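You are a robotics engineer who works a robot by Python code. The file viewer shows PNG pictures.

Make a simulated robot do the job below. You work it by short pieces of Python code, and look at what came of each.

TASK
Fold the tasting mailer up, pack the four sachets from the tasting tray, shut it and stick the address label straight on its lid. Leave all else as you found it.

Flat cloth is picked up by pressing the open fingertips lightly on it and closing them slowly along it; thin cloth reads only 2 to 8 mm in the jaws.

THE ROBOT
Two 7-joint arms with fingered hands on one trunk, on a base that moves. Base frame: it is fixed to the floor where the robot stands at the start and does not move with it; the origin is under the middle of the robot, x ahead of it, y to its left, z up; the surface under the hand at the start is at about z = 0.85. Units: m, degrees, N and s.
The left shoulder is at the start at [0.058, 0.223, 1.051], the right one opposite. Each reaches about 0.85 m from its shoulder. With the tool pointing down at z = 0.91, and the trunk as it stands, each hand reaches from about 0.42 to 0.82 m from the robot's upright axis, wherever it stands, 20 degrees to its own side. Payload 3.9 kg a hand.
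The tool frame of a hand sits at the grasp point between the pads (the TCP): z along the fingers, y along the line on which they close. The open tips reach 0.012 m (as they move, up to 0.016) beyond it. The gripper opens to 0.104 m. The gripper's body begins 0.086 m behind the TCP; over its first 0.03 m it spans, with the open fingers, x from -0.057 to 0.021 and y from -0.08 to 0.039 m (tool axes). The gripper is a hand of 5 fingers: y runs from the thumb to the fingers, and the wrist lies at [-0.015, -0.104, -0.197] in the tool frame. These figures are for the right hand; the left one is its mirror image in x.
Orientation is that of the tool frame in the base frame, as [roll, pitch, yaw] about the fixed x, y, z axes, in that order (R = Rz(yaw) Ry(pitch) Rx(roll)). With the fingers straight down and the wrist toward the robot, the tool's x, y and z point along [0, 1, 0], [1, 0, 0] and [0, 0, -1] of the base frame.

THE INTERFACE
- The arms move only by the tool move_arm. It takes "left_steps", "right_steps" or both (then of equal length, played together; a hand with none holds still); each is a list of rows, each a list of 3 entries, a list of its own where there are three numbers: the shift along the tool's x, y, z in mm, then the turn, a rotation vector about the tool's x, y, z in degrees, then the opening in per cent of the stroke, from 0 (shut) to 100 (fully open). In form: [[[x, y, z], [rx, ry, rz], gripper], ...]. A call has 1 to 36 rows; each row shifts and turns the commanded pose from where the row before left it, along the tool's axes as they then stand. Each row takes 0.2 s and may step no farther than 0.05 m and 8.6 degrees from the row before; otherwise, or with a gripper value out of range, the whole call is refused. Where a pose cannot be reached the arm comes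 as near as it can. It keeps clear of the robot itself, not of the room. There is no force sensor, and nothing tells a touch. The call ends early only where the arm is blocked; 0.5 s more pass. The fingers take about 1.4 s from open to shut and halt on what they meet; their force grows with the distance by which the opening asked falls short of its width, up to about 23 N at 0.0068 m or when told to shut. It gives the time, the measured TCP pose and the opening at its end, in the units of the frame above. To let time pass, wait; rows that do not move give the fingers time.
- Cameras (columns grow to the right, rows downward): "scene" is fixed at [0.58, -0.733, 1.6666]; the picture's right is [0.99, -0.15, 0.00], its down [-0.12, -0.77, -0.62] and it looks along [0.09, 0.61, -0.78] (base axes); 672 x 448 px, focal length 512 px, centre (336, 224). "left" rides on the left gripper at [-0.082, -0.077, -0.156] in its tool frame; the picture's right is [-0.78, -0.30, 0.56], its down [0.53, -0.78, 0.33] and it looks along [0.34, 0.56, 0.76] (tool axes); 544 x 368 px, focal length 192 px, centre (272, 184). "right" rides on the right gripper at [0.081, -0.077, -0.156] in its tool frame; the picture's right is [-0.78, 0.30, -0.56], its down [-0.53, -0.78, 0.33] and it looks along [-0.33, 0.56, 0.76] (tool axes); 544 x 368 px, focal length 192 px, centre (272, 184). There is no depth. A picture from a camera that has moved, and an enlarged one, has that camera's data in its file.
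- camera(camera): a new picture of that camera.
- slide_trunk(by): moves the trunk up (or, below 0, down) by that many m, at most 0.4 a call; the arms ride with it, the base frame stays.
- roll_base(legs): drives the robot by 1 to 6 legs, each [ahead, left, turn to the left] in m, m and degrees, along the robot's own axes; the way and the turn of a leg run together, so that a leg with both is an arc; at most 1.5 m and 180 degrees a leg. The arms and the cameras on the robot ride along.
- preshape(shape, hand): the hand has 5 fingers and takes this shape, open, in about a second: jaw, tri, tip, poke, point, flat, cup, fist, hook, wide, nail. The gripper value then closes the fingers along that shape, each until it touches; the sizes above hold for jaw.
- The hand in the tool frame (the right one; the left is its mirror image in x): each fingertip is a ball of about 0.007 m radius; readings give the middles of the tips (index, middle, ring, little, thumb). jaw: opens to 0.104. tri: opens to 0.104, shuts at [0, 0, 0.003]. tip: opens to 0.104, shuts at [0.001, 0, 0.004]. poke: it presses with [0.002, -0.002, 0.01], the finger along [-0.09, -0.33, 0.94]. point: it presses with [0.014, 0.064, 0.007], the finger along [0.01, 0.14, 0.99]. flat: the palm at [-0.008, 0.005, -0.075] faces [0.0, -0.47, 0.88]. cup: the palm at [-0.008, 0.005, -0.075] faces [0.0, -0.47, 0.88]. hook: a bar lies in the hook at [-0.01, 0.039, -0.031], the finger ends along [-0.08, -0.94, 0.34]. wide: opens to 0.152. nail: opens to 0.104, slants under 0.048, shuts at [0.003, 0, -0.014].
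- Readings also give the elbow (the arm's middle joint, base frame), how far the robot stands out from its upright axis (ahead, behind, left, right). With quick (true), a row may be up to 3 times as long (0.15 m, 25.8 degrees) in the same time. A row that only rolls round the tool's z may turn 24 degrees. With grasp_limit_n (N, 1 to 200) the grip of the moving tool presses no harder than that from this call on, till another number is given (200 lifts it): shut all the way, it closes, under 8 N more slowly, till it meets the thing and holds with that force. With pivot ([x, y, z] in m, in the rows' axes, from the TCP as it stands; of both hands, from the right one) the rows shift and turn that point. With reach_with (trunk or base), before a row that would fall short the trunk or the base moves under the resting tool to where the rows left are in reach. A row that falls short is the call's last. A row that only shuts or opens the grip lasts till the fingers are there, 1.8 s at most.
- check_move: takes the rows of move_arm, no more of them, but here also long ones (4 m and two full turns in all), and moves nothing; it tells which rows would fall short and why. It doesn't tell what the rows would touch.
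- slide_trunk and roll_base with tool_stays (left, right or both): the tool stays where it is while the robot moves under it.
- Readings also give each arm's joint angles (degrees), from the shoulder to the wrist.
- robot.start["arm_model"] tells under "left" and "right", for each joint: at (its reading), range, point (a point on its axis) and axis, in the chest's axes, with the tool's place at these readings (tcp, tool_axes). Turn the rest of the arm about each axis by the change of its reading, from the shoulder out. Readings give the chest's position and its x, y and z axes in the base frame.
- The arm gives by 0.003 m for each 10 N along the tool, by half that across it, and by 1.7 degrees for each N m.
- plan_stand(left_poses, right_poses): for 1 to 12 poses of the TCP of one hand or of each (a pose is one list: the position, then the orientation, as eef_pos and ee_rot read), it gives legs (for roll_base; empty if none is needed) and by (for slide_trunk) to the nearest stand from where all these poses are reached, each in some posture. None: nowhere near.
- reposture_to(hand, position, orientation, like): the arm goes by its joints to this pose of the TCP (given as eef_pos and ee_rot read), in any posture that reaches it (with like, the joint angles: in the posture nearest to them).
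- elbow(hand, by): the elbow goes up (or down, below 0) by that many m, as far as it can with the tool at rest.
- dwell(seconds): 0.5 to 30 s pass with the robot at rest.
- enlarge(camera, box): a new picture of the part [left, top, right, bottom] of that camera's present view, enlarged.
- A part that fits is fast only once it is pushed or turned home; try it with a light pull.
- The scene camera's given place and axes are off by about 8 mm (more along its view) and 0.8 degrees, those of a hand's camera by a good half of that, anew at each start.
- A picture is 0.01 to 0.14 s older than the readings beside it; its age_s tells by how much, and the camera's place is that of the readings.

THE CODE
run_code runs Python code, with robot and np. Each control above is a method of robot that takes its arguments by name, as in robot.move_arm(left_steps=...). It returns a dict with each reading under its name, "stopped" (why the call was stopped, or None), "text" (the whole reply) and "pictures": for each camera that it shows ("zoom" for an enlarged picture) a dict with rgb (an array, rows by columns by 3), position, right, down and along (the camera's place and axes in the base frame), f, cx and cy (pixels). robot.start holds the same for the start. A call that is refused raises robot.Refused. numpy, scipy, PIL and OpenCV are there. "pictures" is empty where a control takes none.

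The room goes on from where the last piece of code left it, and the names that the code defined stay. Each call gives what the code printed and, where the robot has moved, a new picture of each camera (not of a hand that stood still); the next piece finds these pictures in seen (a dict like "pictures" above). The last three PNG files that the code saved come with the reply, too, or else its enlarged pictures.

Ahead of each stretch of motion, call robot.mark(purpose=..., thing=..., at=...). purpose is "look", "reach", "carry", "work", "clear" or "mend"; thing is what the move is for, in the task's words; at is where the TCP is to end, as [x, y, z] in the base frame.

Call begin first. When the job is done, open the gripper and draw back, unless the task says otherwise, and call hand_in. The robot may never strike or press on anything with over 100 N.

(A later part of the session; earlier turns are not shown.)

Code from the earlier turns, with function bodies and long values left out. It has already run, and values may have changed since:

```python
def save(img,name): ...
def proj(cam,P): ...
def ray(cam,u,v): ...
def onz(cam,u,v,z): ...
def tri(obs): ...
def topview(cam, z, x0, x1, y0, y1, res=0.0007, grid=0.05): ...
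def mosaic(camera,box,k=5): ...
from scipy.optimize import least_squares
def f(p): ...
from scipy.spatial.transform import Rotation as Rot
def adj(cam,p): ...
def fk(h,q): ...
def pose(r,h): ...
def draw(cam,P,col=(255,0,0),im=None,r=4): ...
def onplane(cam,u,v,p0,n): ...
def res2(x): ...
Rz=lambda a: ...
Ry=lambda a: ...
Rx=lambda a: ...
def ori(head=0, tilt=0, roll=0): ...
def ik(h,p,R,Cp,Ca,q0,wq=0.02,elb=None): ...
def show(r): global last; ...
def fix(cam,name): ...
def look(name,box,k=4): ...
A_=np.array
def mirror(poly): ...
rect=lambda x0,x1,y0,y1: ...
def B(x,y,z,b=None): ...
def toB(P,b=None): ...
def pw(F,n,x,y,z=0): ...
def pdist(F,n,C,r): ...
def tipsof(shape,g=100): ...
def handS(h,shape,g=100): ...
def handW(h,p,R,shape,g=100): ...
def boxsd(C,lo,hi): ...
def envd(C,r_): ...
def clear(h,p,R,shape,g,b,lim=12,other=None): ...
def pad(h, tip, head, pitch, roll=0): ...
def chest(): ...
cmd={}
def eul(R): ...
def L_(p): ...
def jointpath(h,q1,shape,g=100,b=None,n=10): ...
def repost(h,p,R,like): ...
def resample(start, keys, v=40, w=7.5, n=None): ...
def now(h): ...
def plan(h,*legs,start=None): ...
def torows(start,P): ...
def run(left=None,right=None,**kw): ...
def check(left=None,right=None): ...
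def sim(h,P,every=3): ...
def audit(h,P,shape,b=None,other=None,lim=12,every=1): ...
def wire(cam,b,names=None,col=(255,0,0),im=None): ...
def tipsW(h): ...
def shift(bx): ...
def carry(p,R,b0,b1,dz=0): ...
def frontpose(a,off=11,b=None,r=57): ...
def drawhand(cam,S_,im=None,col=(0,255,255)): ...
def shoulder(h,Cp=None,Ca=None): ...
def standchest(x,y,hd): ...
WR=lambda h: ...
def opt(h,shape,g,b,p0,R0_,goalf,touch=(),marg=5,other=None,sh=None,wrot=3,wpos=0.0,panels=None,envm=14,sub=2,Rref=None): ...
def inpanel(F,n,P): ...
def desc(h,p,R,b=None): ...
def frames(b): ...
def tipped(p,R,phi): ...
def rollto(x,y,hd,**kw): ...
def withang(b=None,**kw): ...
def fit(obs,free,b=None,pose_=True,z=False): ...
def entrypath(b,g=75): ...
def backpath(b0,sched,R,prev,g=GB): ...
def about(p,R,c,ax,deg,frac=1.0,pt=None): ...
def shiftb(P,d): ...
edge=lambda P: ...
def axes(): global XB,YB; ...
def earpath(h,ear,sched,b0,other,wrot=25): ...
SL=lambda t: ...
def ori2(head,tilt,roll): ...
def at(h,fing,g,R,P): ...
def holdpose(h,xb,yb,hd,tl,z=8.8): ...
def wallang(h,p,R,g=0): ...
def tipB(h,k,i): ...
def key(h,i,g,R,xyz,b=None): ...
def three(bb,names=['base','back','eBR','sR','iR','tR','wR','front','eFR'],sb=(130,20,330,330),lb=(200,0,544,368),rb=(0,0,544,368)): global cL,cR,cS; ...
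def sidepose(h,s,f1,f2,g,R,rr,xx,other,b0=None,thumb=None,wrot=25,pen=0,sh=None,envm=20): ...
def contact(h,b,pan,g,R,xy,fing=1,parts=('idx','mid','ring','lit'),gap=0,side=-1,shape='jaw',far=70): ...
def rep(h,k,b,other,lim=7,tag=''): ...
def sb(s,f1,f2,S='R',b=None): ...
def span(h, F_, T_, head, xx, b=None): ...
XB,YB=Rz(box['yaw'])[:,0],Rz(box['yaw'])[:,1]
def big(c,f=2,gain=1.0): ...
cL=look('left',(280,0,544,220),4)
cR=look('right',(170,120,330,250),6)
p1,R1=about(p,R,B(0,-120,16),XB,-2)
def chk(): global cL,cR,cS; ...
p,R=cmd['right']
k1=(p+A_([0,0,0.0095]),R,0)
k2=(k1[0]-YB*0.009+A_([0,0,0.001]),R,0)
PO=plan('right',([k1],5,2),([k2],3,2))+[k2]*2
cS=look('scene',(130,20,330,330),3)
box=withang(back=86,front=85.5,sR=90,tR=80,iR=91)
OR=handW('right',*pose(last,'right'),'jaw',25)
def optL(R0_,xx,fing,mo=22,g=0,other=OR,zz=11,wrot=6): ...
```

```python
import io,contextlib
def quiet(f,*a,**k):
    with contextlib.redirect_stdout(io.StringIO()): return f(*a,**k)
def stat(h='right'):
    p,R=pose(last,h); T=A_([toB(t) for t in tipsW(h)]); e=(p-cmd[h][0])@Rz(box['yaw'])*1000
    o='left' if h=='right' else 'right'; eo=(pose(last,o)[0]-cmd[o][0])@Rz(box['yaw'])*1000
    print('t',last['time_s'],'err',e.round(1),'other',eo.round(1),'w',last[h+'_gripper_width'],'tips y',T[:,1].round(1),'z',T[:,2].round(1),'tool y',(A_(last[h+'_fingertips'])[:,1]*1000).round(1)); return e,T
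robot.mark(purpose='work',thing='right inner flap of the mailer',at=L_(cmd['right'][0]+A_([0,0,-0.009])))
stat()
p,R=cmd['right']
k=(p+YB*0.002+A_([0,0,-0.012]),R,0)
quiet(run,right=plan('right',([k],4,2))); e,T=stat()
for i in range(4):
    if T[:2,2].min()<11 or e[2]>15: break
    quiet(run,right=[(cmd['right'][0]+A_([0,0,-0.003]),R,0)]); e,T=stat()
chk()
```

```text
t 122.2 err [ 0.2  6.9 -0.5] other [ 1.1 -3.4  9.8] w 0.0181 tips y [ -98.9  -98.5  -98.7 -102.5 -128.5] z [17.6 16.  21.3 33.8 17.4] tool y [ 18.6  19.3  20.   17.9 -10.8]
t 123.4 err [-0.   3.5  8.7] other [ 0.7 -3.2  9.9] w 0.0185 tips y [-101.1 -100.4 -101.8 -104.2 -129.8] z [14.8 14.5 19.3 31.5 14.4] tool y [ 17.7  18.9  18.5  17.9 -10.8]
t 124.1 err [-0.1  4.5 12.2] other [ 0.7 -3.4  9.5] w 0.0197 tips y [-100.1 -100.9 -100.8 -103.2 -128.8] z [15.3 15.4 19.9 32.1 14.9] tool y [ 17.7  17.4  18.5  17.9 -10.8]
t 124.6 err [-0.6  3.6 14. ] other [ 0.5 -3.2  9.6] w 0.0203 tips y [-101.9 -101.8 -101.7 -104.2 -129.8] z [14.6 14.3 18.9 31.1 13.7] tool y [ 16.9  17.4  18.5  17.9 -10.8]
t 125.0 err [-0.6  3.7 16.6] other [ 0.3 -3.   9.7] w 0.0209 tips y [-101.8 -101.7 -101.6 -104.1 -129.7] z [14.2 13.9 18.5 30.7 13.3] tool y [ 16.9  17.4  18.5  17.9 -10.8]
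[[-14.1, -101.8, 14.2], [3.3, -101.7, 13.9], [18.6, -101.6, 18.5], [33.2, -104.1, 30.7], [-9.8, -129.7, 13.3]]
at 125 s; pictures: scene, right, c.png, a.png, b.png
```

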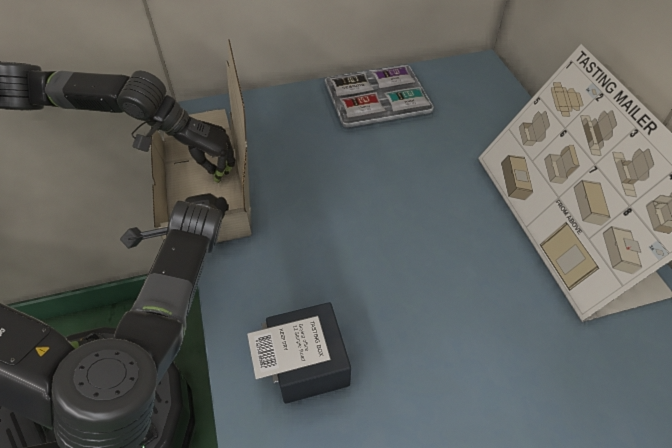

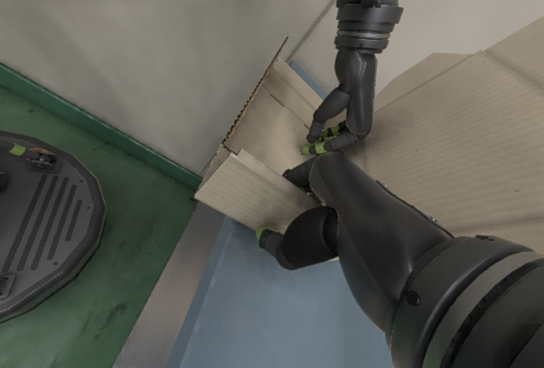

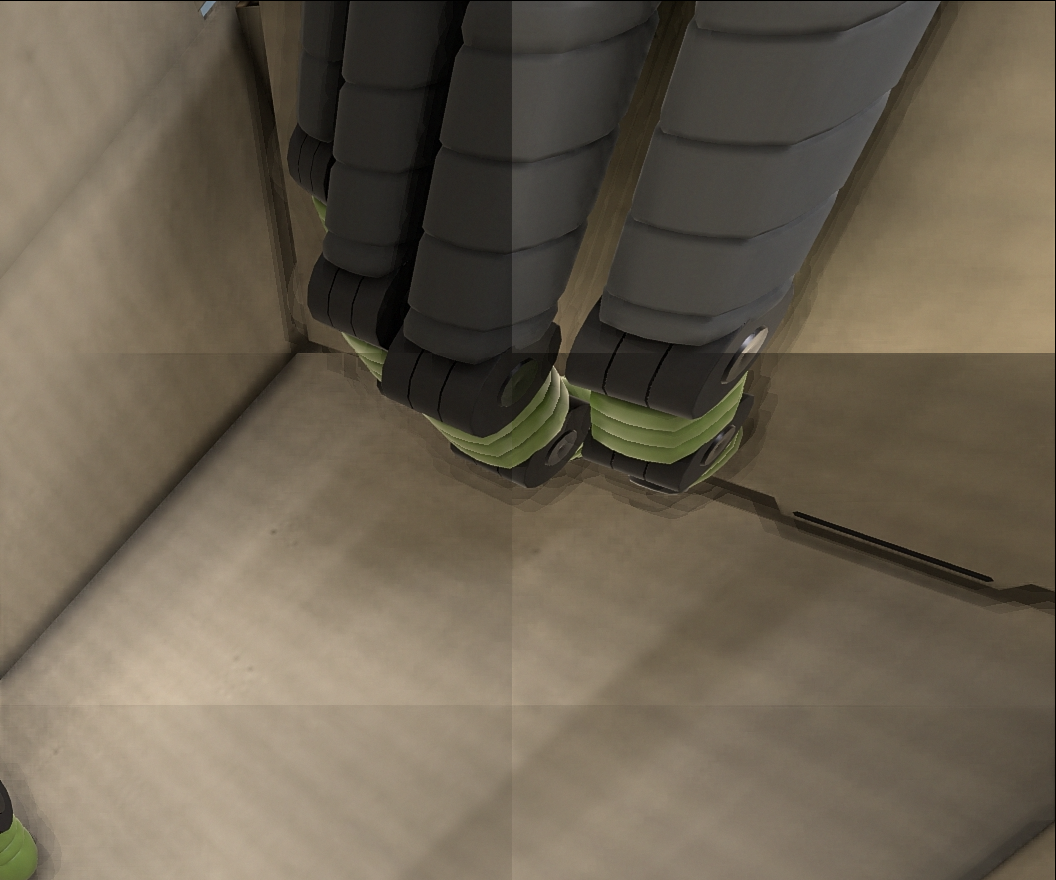

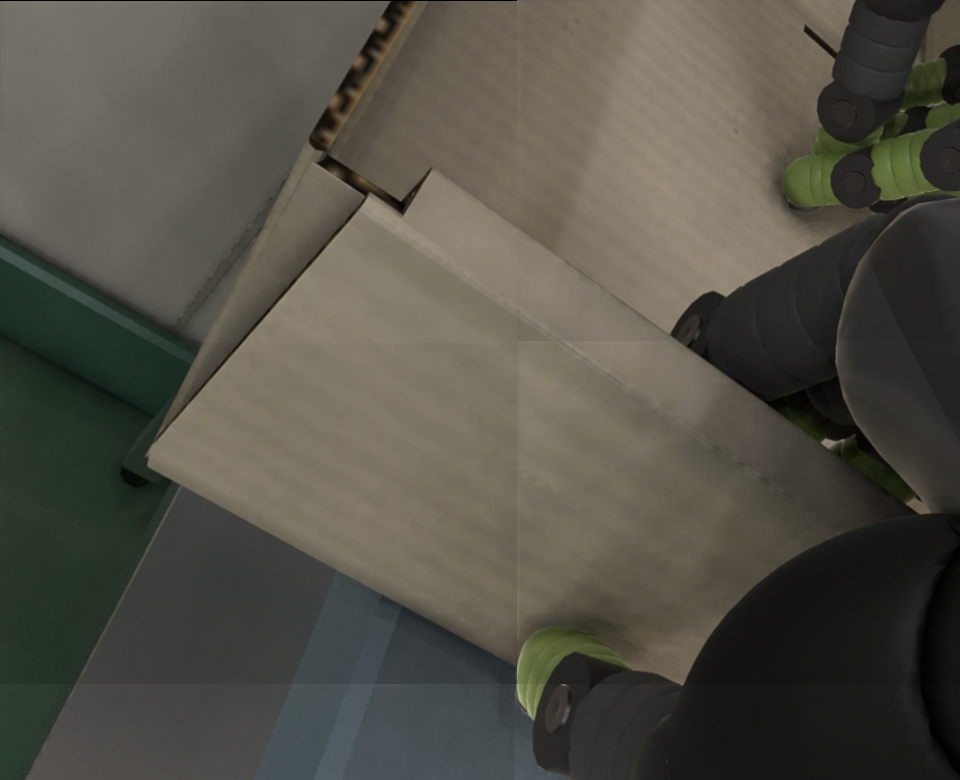

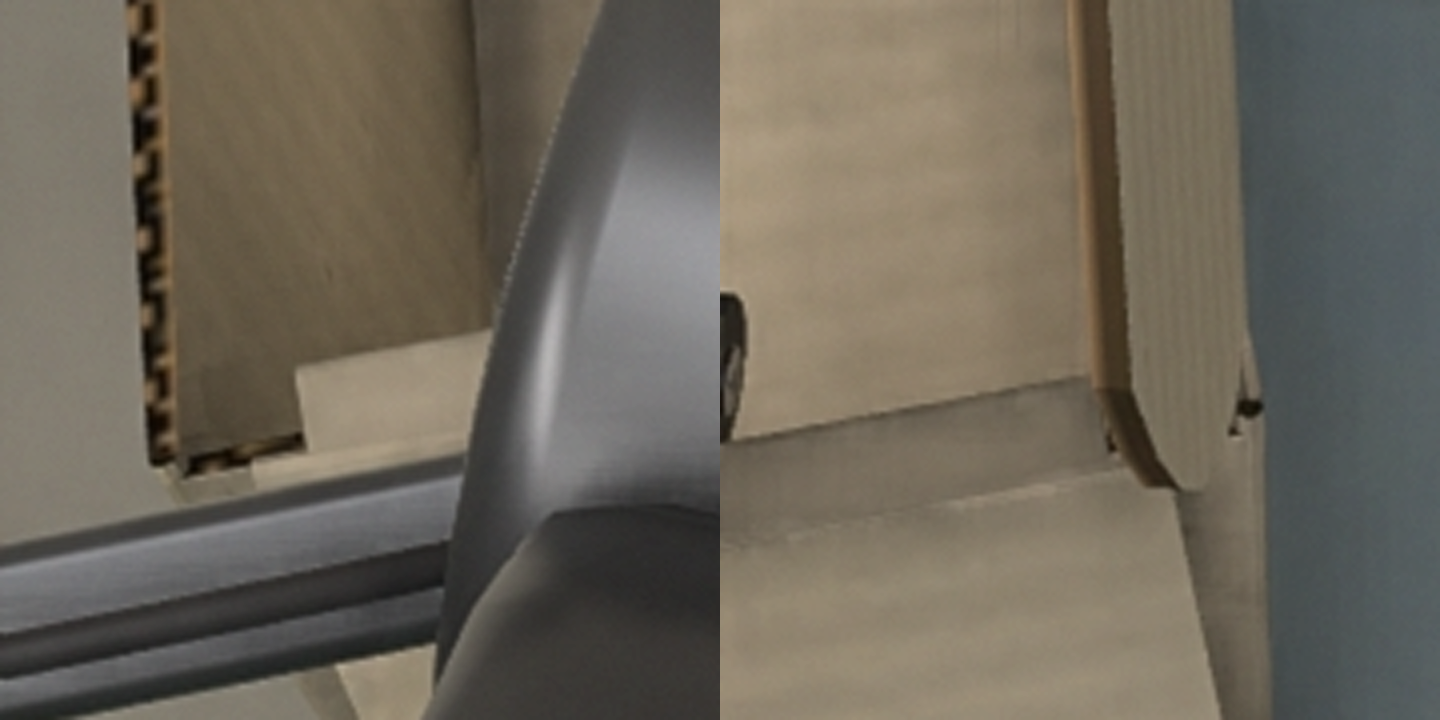

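```python
p,R=cmd['right']
quiet(run,right=[(p-YB*0.004+A_([0,0,0.003]),R,0)]); e,T=stat()
for i in range(4):
    if e[1]>9 or T[:3,1].mean()<-110: break
    quiet(run,right=[(cmd['right'][0]-YB*0.003,R,0)]); e,T=stat()
chk()
```

```text
t 125.6 err [ 0.2  7.1 16.1] other [ 0.1 -3.1 10. ] w 0.021 tips y [-101.3 -102.3 -102.1 -104.5 -130.6] z [17.5 16.4 21.  33.3 16.5] tool y [ 18.   17.4  18.5  17.9 -11.1]
t 126.2 err [ 0.1  9.3 14.8] other [-0. -3. 10.] w 0.021 tips y [-102.  -101.  -101.8 -105.4 -129.1] z [14.7 16.  20.2 32.  15.9] tool y [17.9 19.5 19.7 17.9 -8.7]
[[-12.9, -102.0, 14.7], [3.6, -101.0, 16.0], [19.2, -101.8, 20.2], [33.8, -105.4, 32.0], [-9.0, -129.1, 15.9]]
at 126 s; pictures: scene, c.png, a.png, b.png
```

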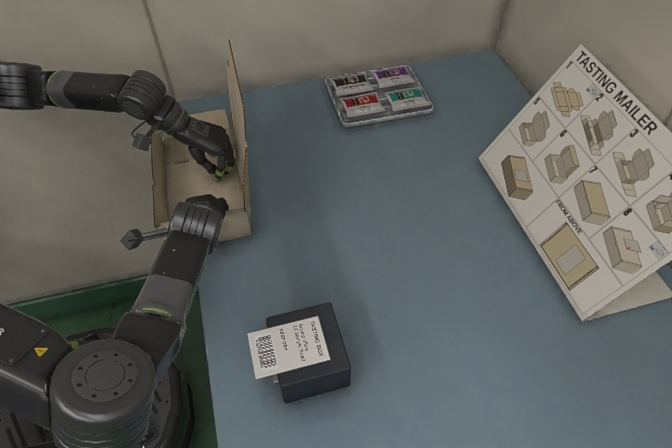

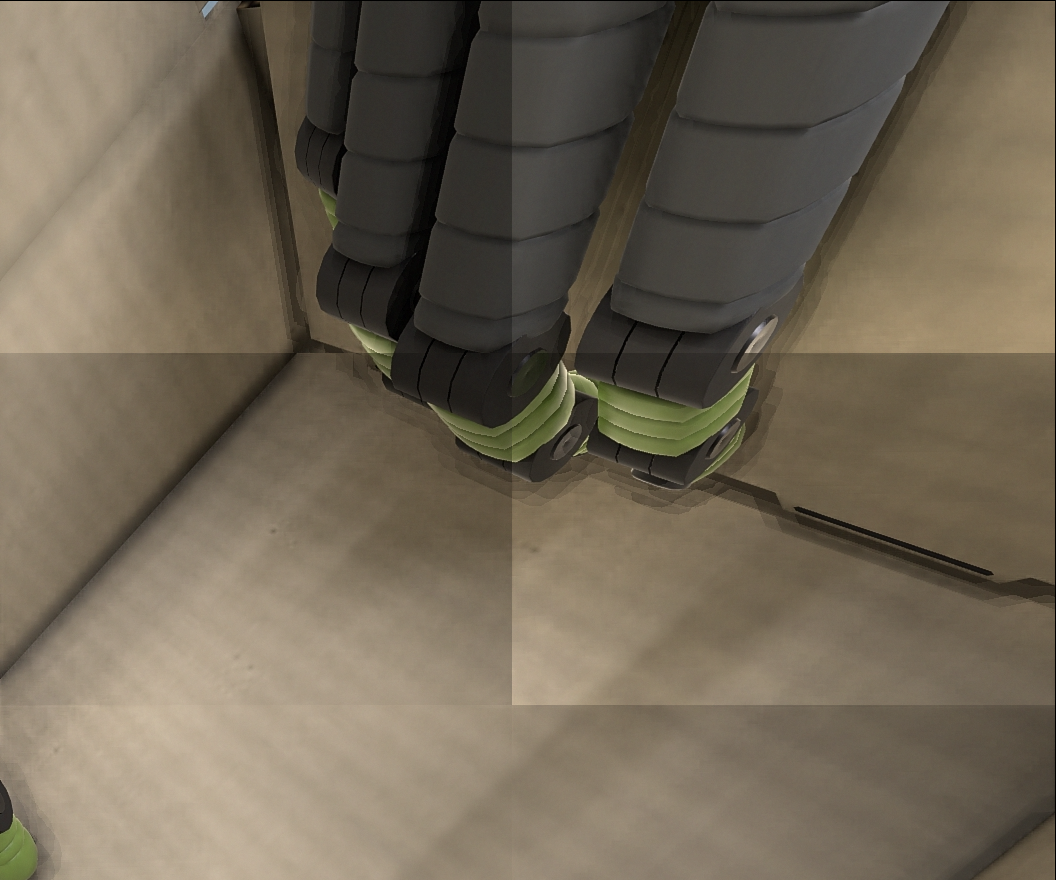

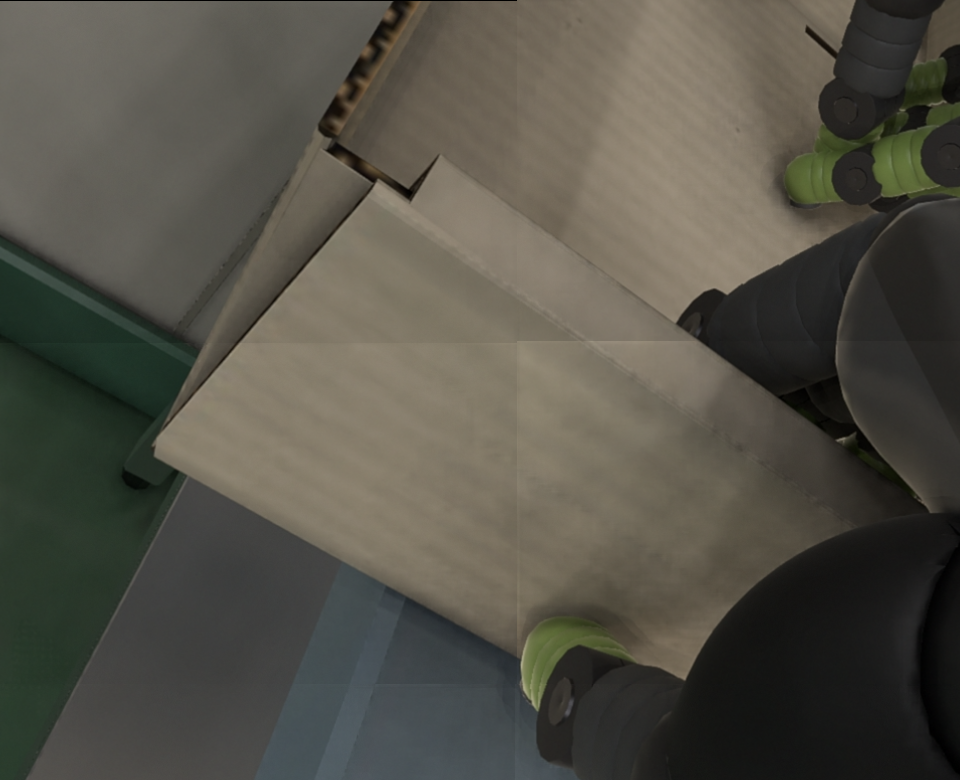

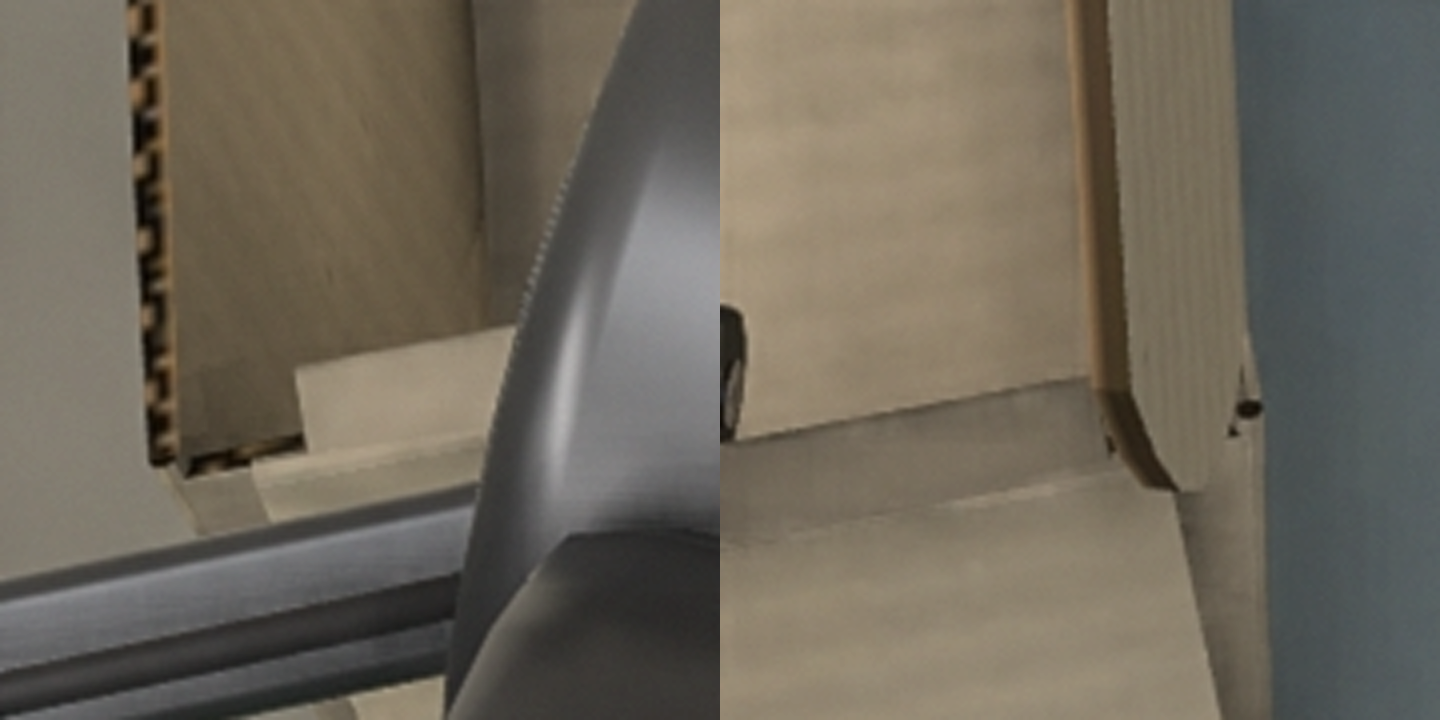

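```python
p,R=cmd['right']
quiet(run,left=[(cmd['left'][0]+A_([0,0,-0.003]),cmd['left'][1],0)],right=[(p-YB*0.003+A_([0,0,0.003]),R,0)]); e,T=stat()
for i in range(4):
    fy=A_(last['right_fingertips'])[:3,1].mean()*1000
    if e[1]>13.5 or fy>26 or T[:3,1].mean()<-109: break
    quiet(run,right=[(cmd['right'][0]-YB*0.003,R,0)]); e,T=stat()
chk()
```

```text
t 126.7 err [ 0.  10.8 12.7] other [ 0.2 -3.1 12.8] w 0.0209 tips y [-102.2 -101.9 -103.3 -105.7 -129.8] z [16.2 16.9 21.1 32.7 16.6] tool y [19.3 20.1 19.7 19.1 -7.9]
t 127.2 err [ 0.5 13.3 11.5] other [ 0.2 -3.1 12.8] w 0.0209 tips y [-102.7 -102.3 -103.6 -105.6 -129.3] z [15.  15.7 19.9 31.5 16.6] tool y [19.3 20.1 19.7 19.5 -6.8]
t 127.9 err [-0.6 10.4 11.3] other [ 0.1 -3.4 12.8] w 0.0209 tips y [-108.6 -108.3 -108.6 -111.6 -134.1] z [14.8 15.5 19.3 31.3 15.8] tool y [19.3 20.1 20.6 19.5 -5.8]
t 128.5 err [ 0.2 12.3 12.5] other [ 0.1 -3.5 12.8] w 0.0201 tips y [-109.7 -109.4 -109.7 -112.6 -135.8] z [15.9 16.6 20.4 32.4 17.9] tool y [19.3 20.1 20.6 19.5 -6.3]
[[-13.0, -109.7, 15.9], [3.6, -109.4, 16.6], [19.6, -109.7, 20.4], [35.3, -112.6, 32.4], [-8.2, -135.8, 17.9]]
at 129 s; pictures: scene, right, c.png, a.png, b.png
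```

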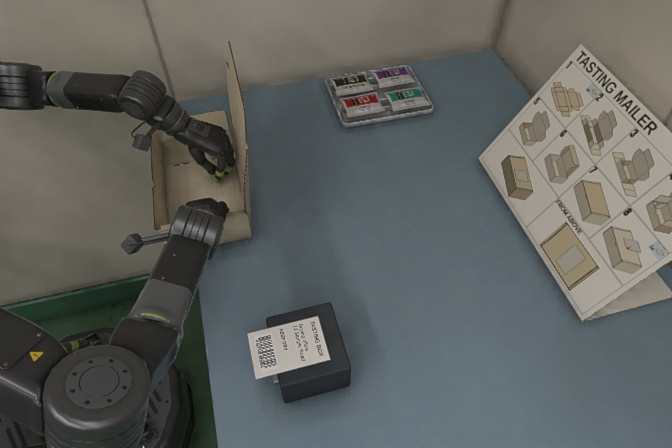

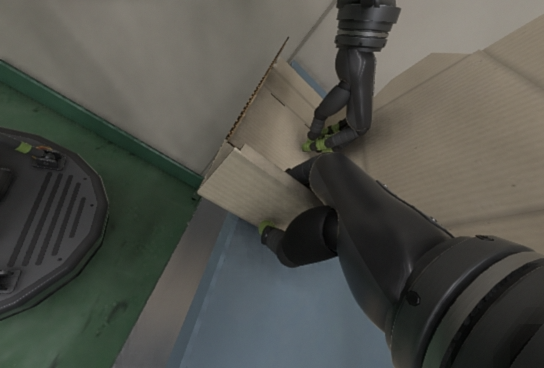

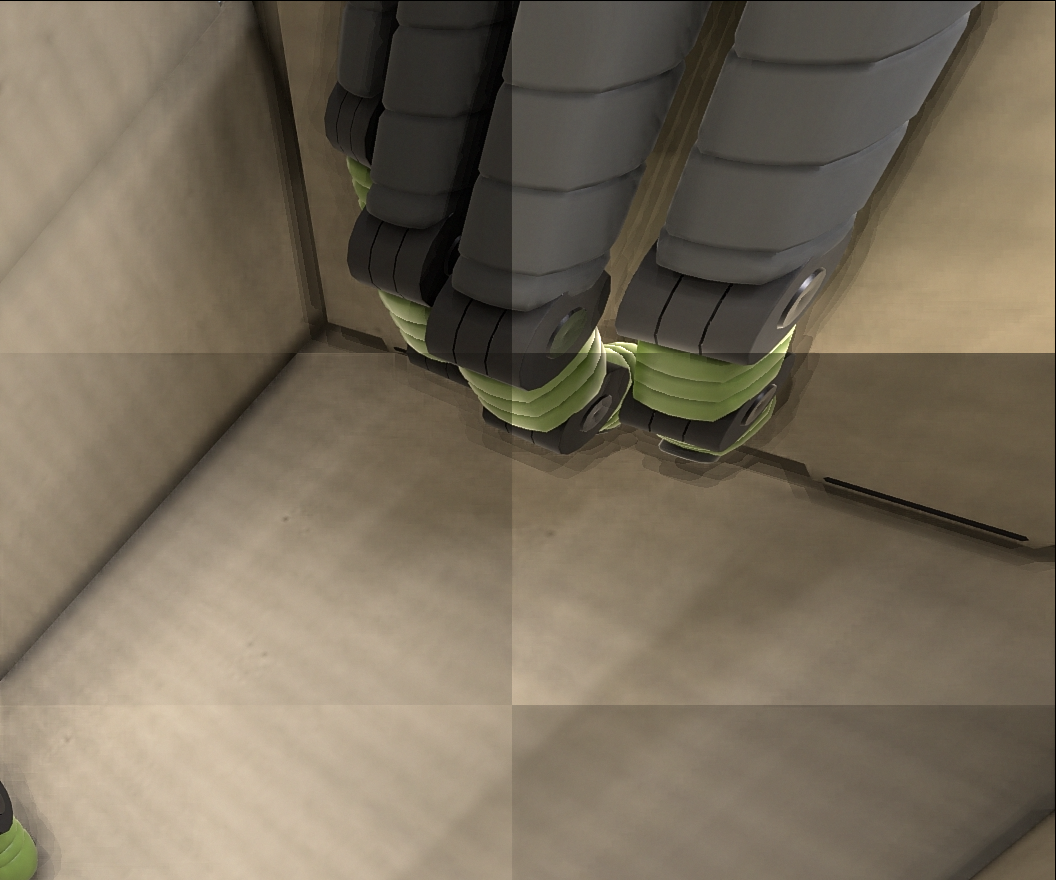

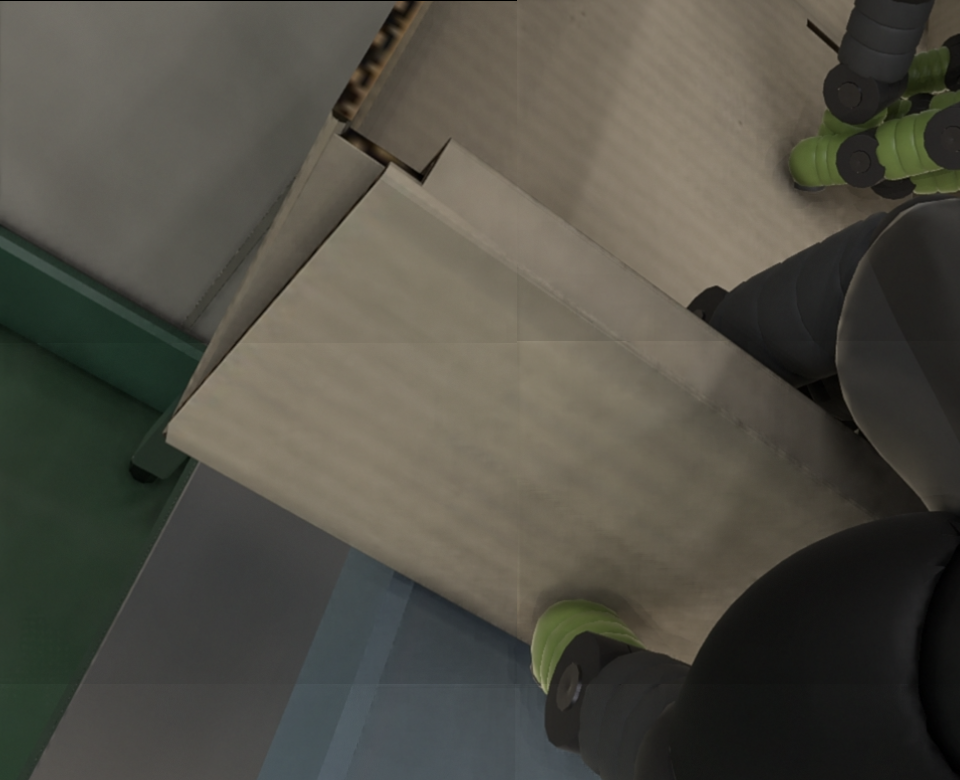

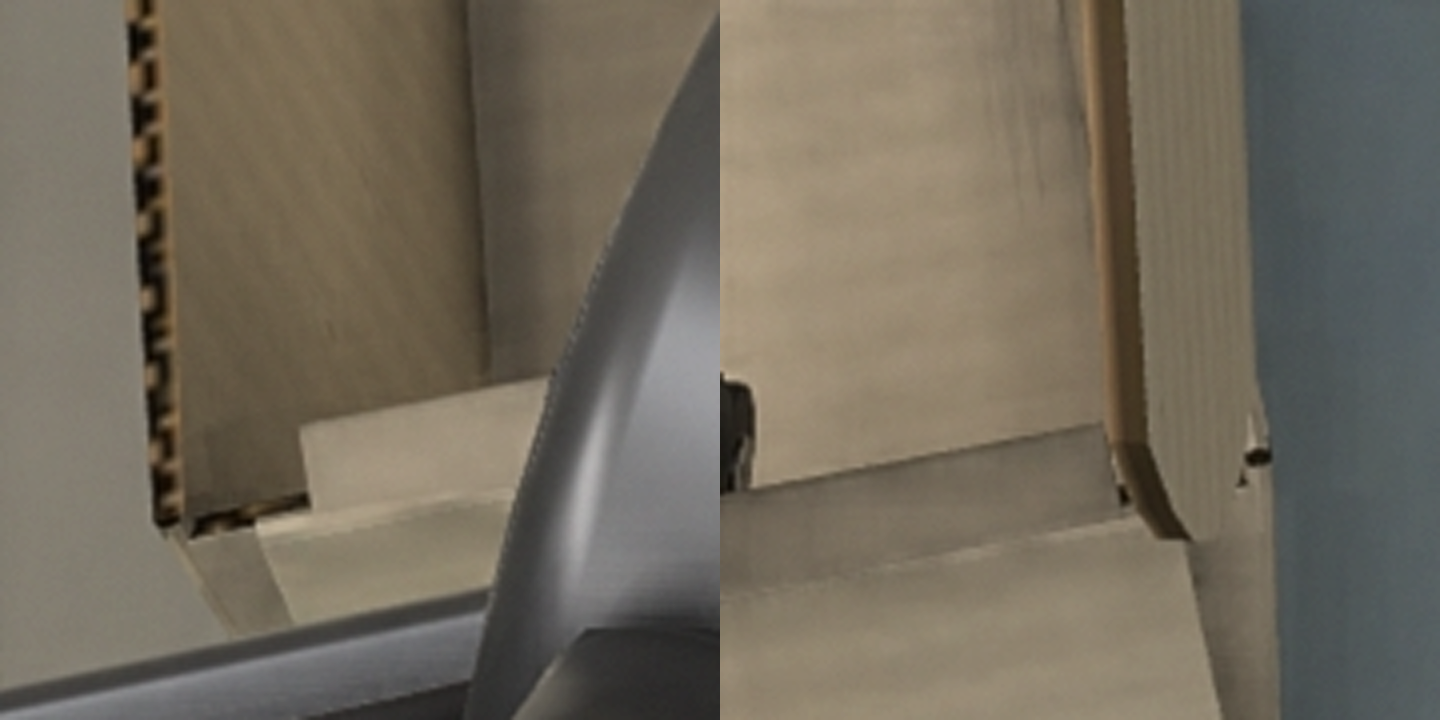

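```python
def pz(cam,uv,z=0): return toB(onz(cam,*uv,box['c'][2]+z/1000))
S=[('s1',(241,393),(682,597),(266,541),(527,563)),('s2',(250,385),(698,583),(266,541),(527,563)),('s3',(290,357),(755,540),(266,541),(527,563)),('s4',(291,353),(758,537),(266,541),(527,563)),('s5',(303,349),(775,525),(273,537),(535,557)),('s6',(308,341),(782,512),(273,532),(535,551)),('s7',(311,338),(784,507),(272,531),(533,549)),('s8',(327,322),(812,478),(286,519),(549,533))]
m0=[pz(cL,S[0][3]),pz(cL,S[0][4])]
print('marks',m0, 'slot corner (orig)',pz(cL,(804,470)),pz(cL,(828,458)))
for n,c_,t_,m1,m2 in S:
    d1=pz(cL,m1)-m0[0]; d2=pz(cL,m2)-m0[1]
    print(n,'shift',d1.round(1)[:2],d2.round(1)[:2],'corner',(pz(cL,c_)-d1).round(1)[:2],'tab',(pz(cL,t_)-d2).round(1)[:2])
# relax
p,R=cmd['right']; pm,_=pose(last,'right')
k=(pm+A_([0,0,-0.002])-YB*0.001,R,0)
robot.mark(purpose='work',thing='right inner flap of the mailer',at=L_(k[0]))
quiet(run,left=[(cmd['left'][0]+A_([0,0,0.004])-YB*0.003,cmd['left'][1],0)],right=plan('right',([k],6,2))+[k]); e,T=stat()
chk()
```

```text
marks [array([ 42.8798, -60.8388,   0.    ]), array([ -5.4784, -81.371 ,   0.    ])] slot corner (orig) [ -27.7781 -114.6152    0.    ] [ -29.0032 -117.7449    0.    ]
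s1 shift [0. 0.] [0. 0.] corner [ 80.9 -91.2] tab [-29. -87.]
s2 shift [0. 0.] [0. 0.] corner [ 80.4 -94.1] tab [-29.1 -90.3]
s3 shift [0. 0.] [0. 0.] corner [  76.4 -104.5] tab [ -30.4 -100.6]
s4 shift [0. 0.] [0. 0.] corner [  77.1 -105.6] tab [ -30.4 -101.3]
s5 shift [-0.7 -1.6] [-0.3 -1.7] corner [  75.6 -105.9] tab [ -30.6 -102.5]
s6 shift [ 0.3 -2.6] [ 0.6 -2.7] corner [  75.2 -107.3] tab [ -30.7 -103.9]
s7 shift [ 0.7 -2.7] [ 1.1 -2.9] corner [  74.7 -108.2] tab [ -30.9 -104.6]
s8 shift [ 0.1 -6.7] [ 1.1 -7. ] corner [  74.9 -109.3] tab [ -30.7 -106.7]
t 129.8 err [0.5 1.7 1.5] other [ 0.4 -0.9  8.8] w 0.0191 tips y [-110.  -110.1 -109.2 -112.4 -136.9] z [14.9 15.2 19.8 31.  16.4] tool y [18.3 18.8 20.7 19.2 -8.1]
[[-12.7, -110.0, 14.9], [5.6, -110.1, 15.2], [21.5, -109.2, 19.8], [36.6, -112.4, 31.0], [-6.9, -136.9, 16.4]]
at 130 s; pictures: scene, c.png, a.png, b.png
```

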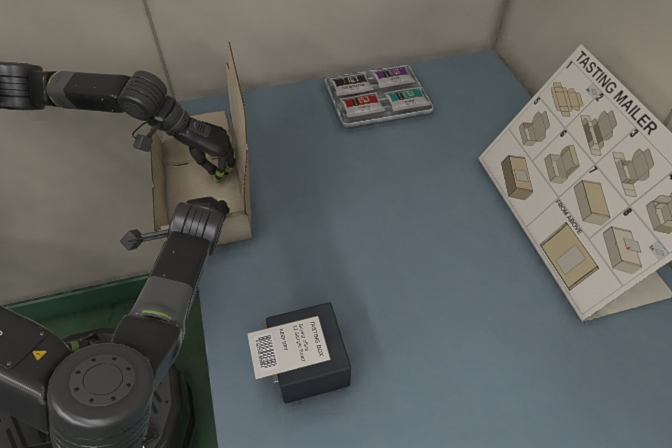

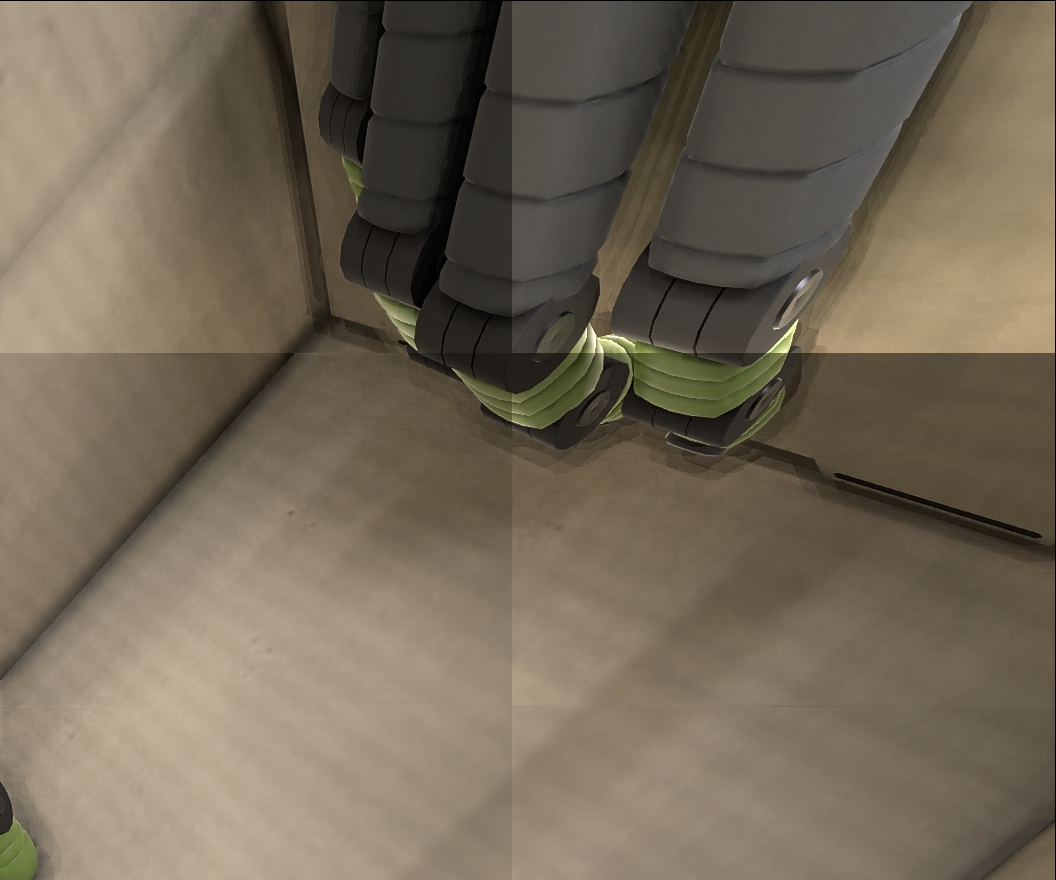

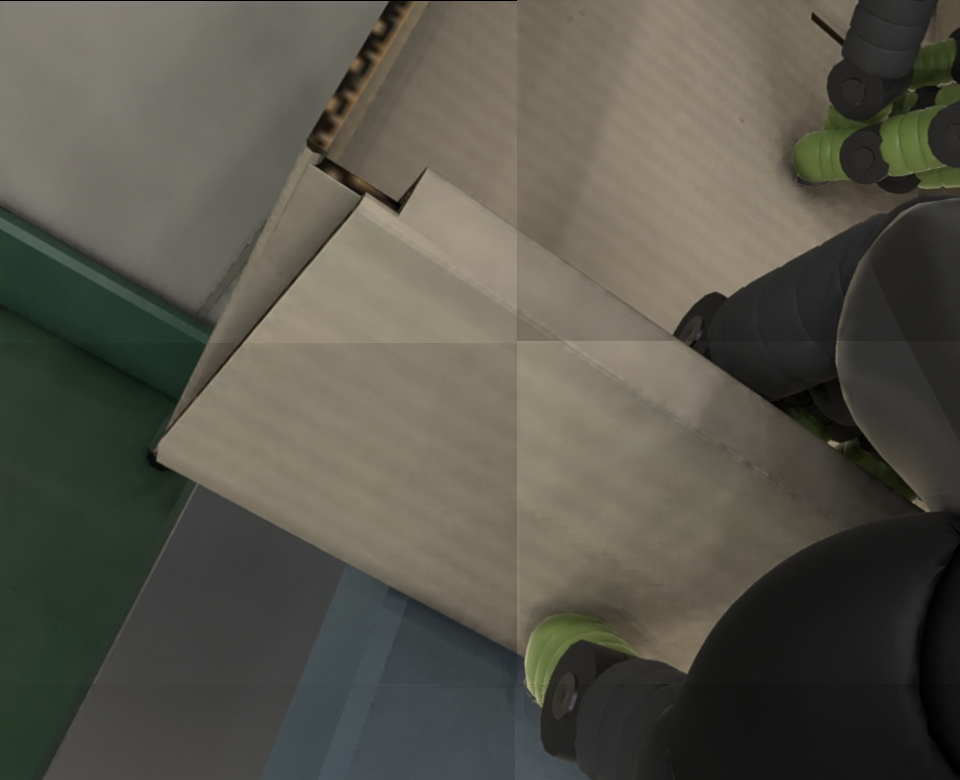

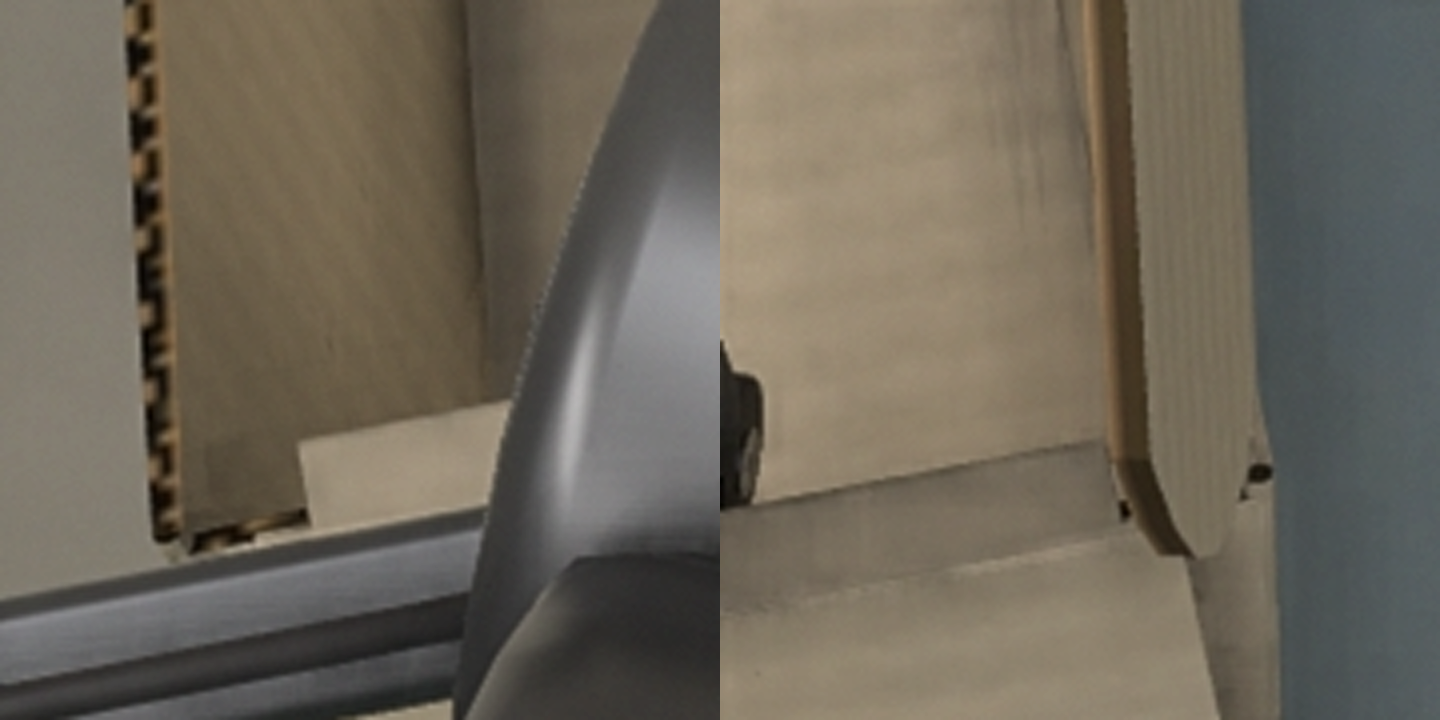

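```python
c5=look('left',(460,100,544,156),6); save(big(c5,3,2.0),'c.png')
c4=look('left',(345,60,400,100),6); save(big(c4,4,2.0),'b.png')
c3=look('right',(212,133,252,168),6); save(big(c3,5,1.3),'a.png')
print(last['right_ee_rot'],eul(cmd['right'][1]))
```

```text
[174.3, 0.1, -175.9] [174.2232065384468, 0.06978483686291087, -175.91918569195863]
at 130 s; pictures: c.png, b.png, a.png
```

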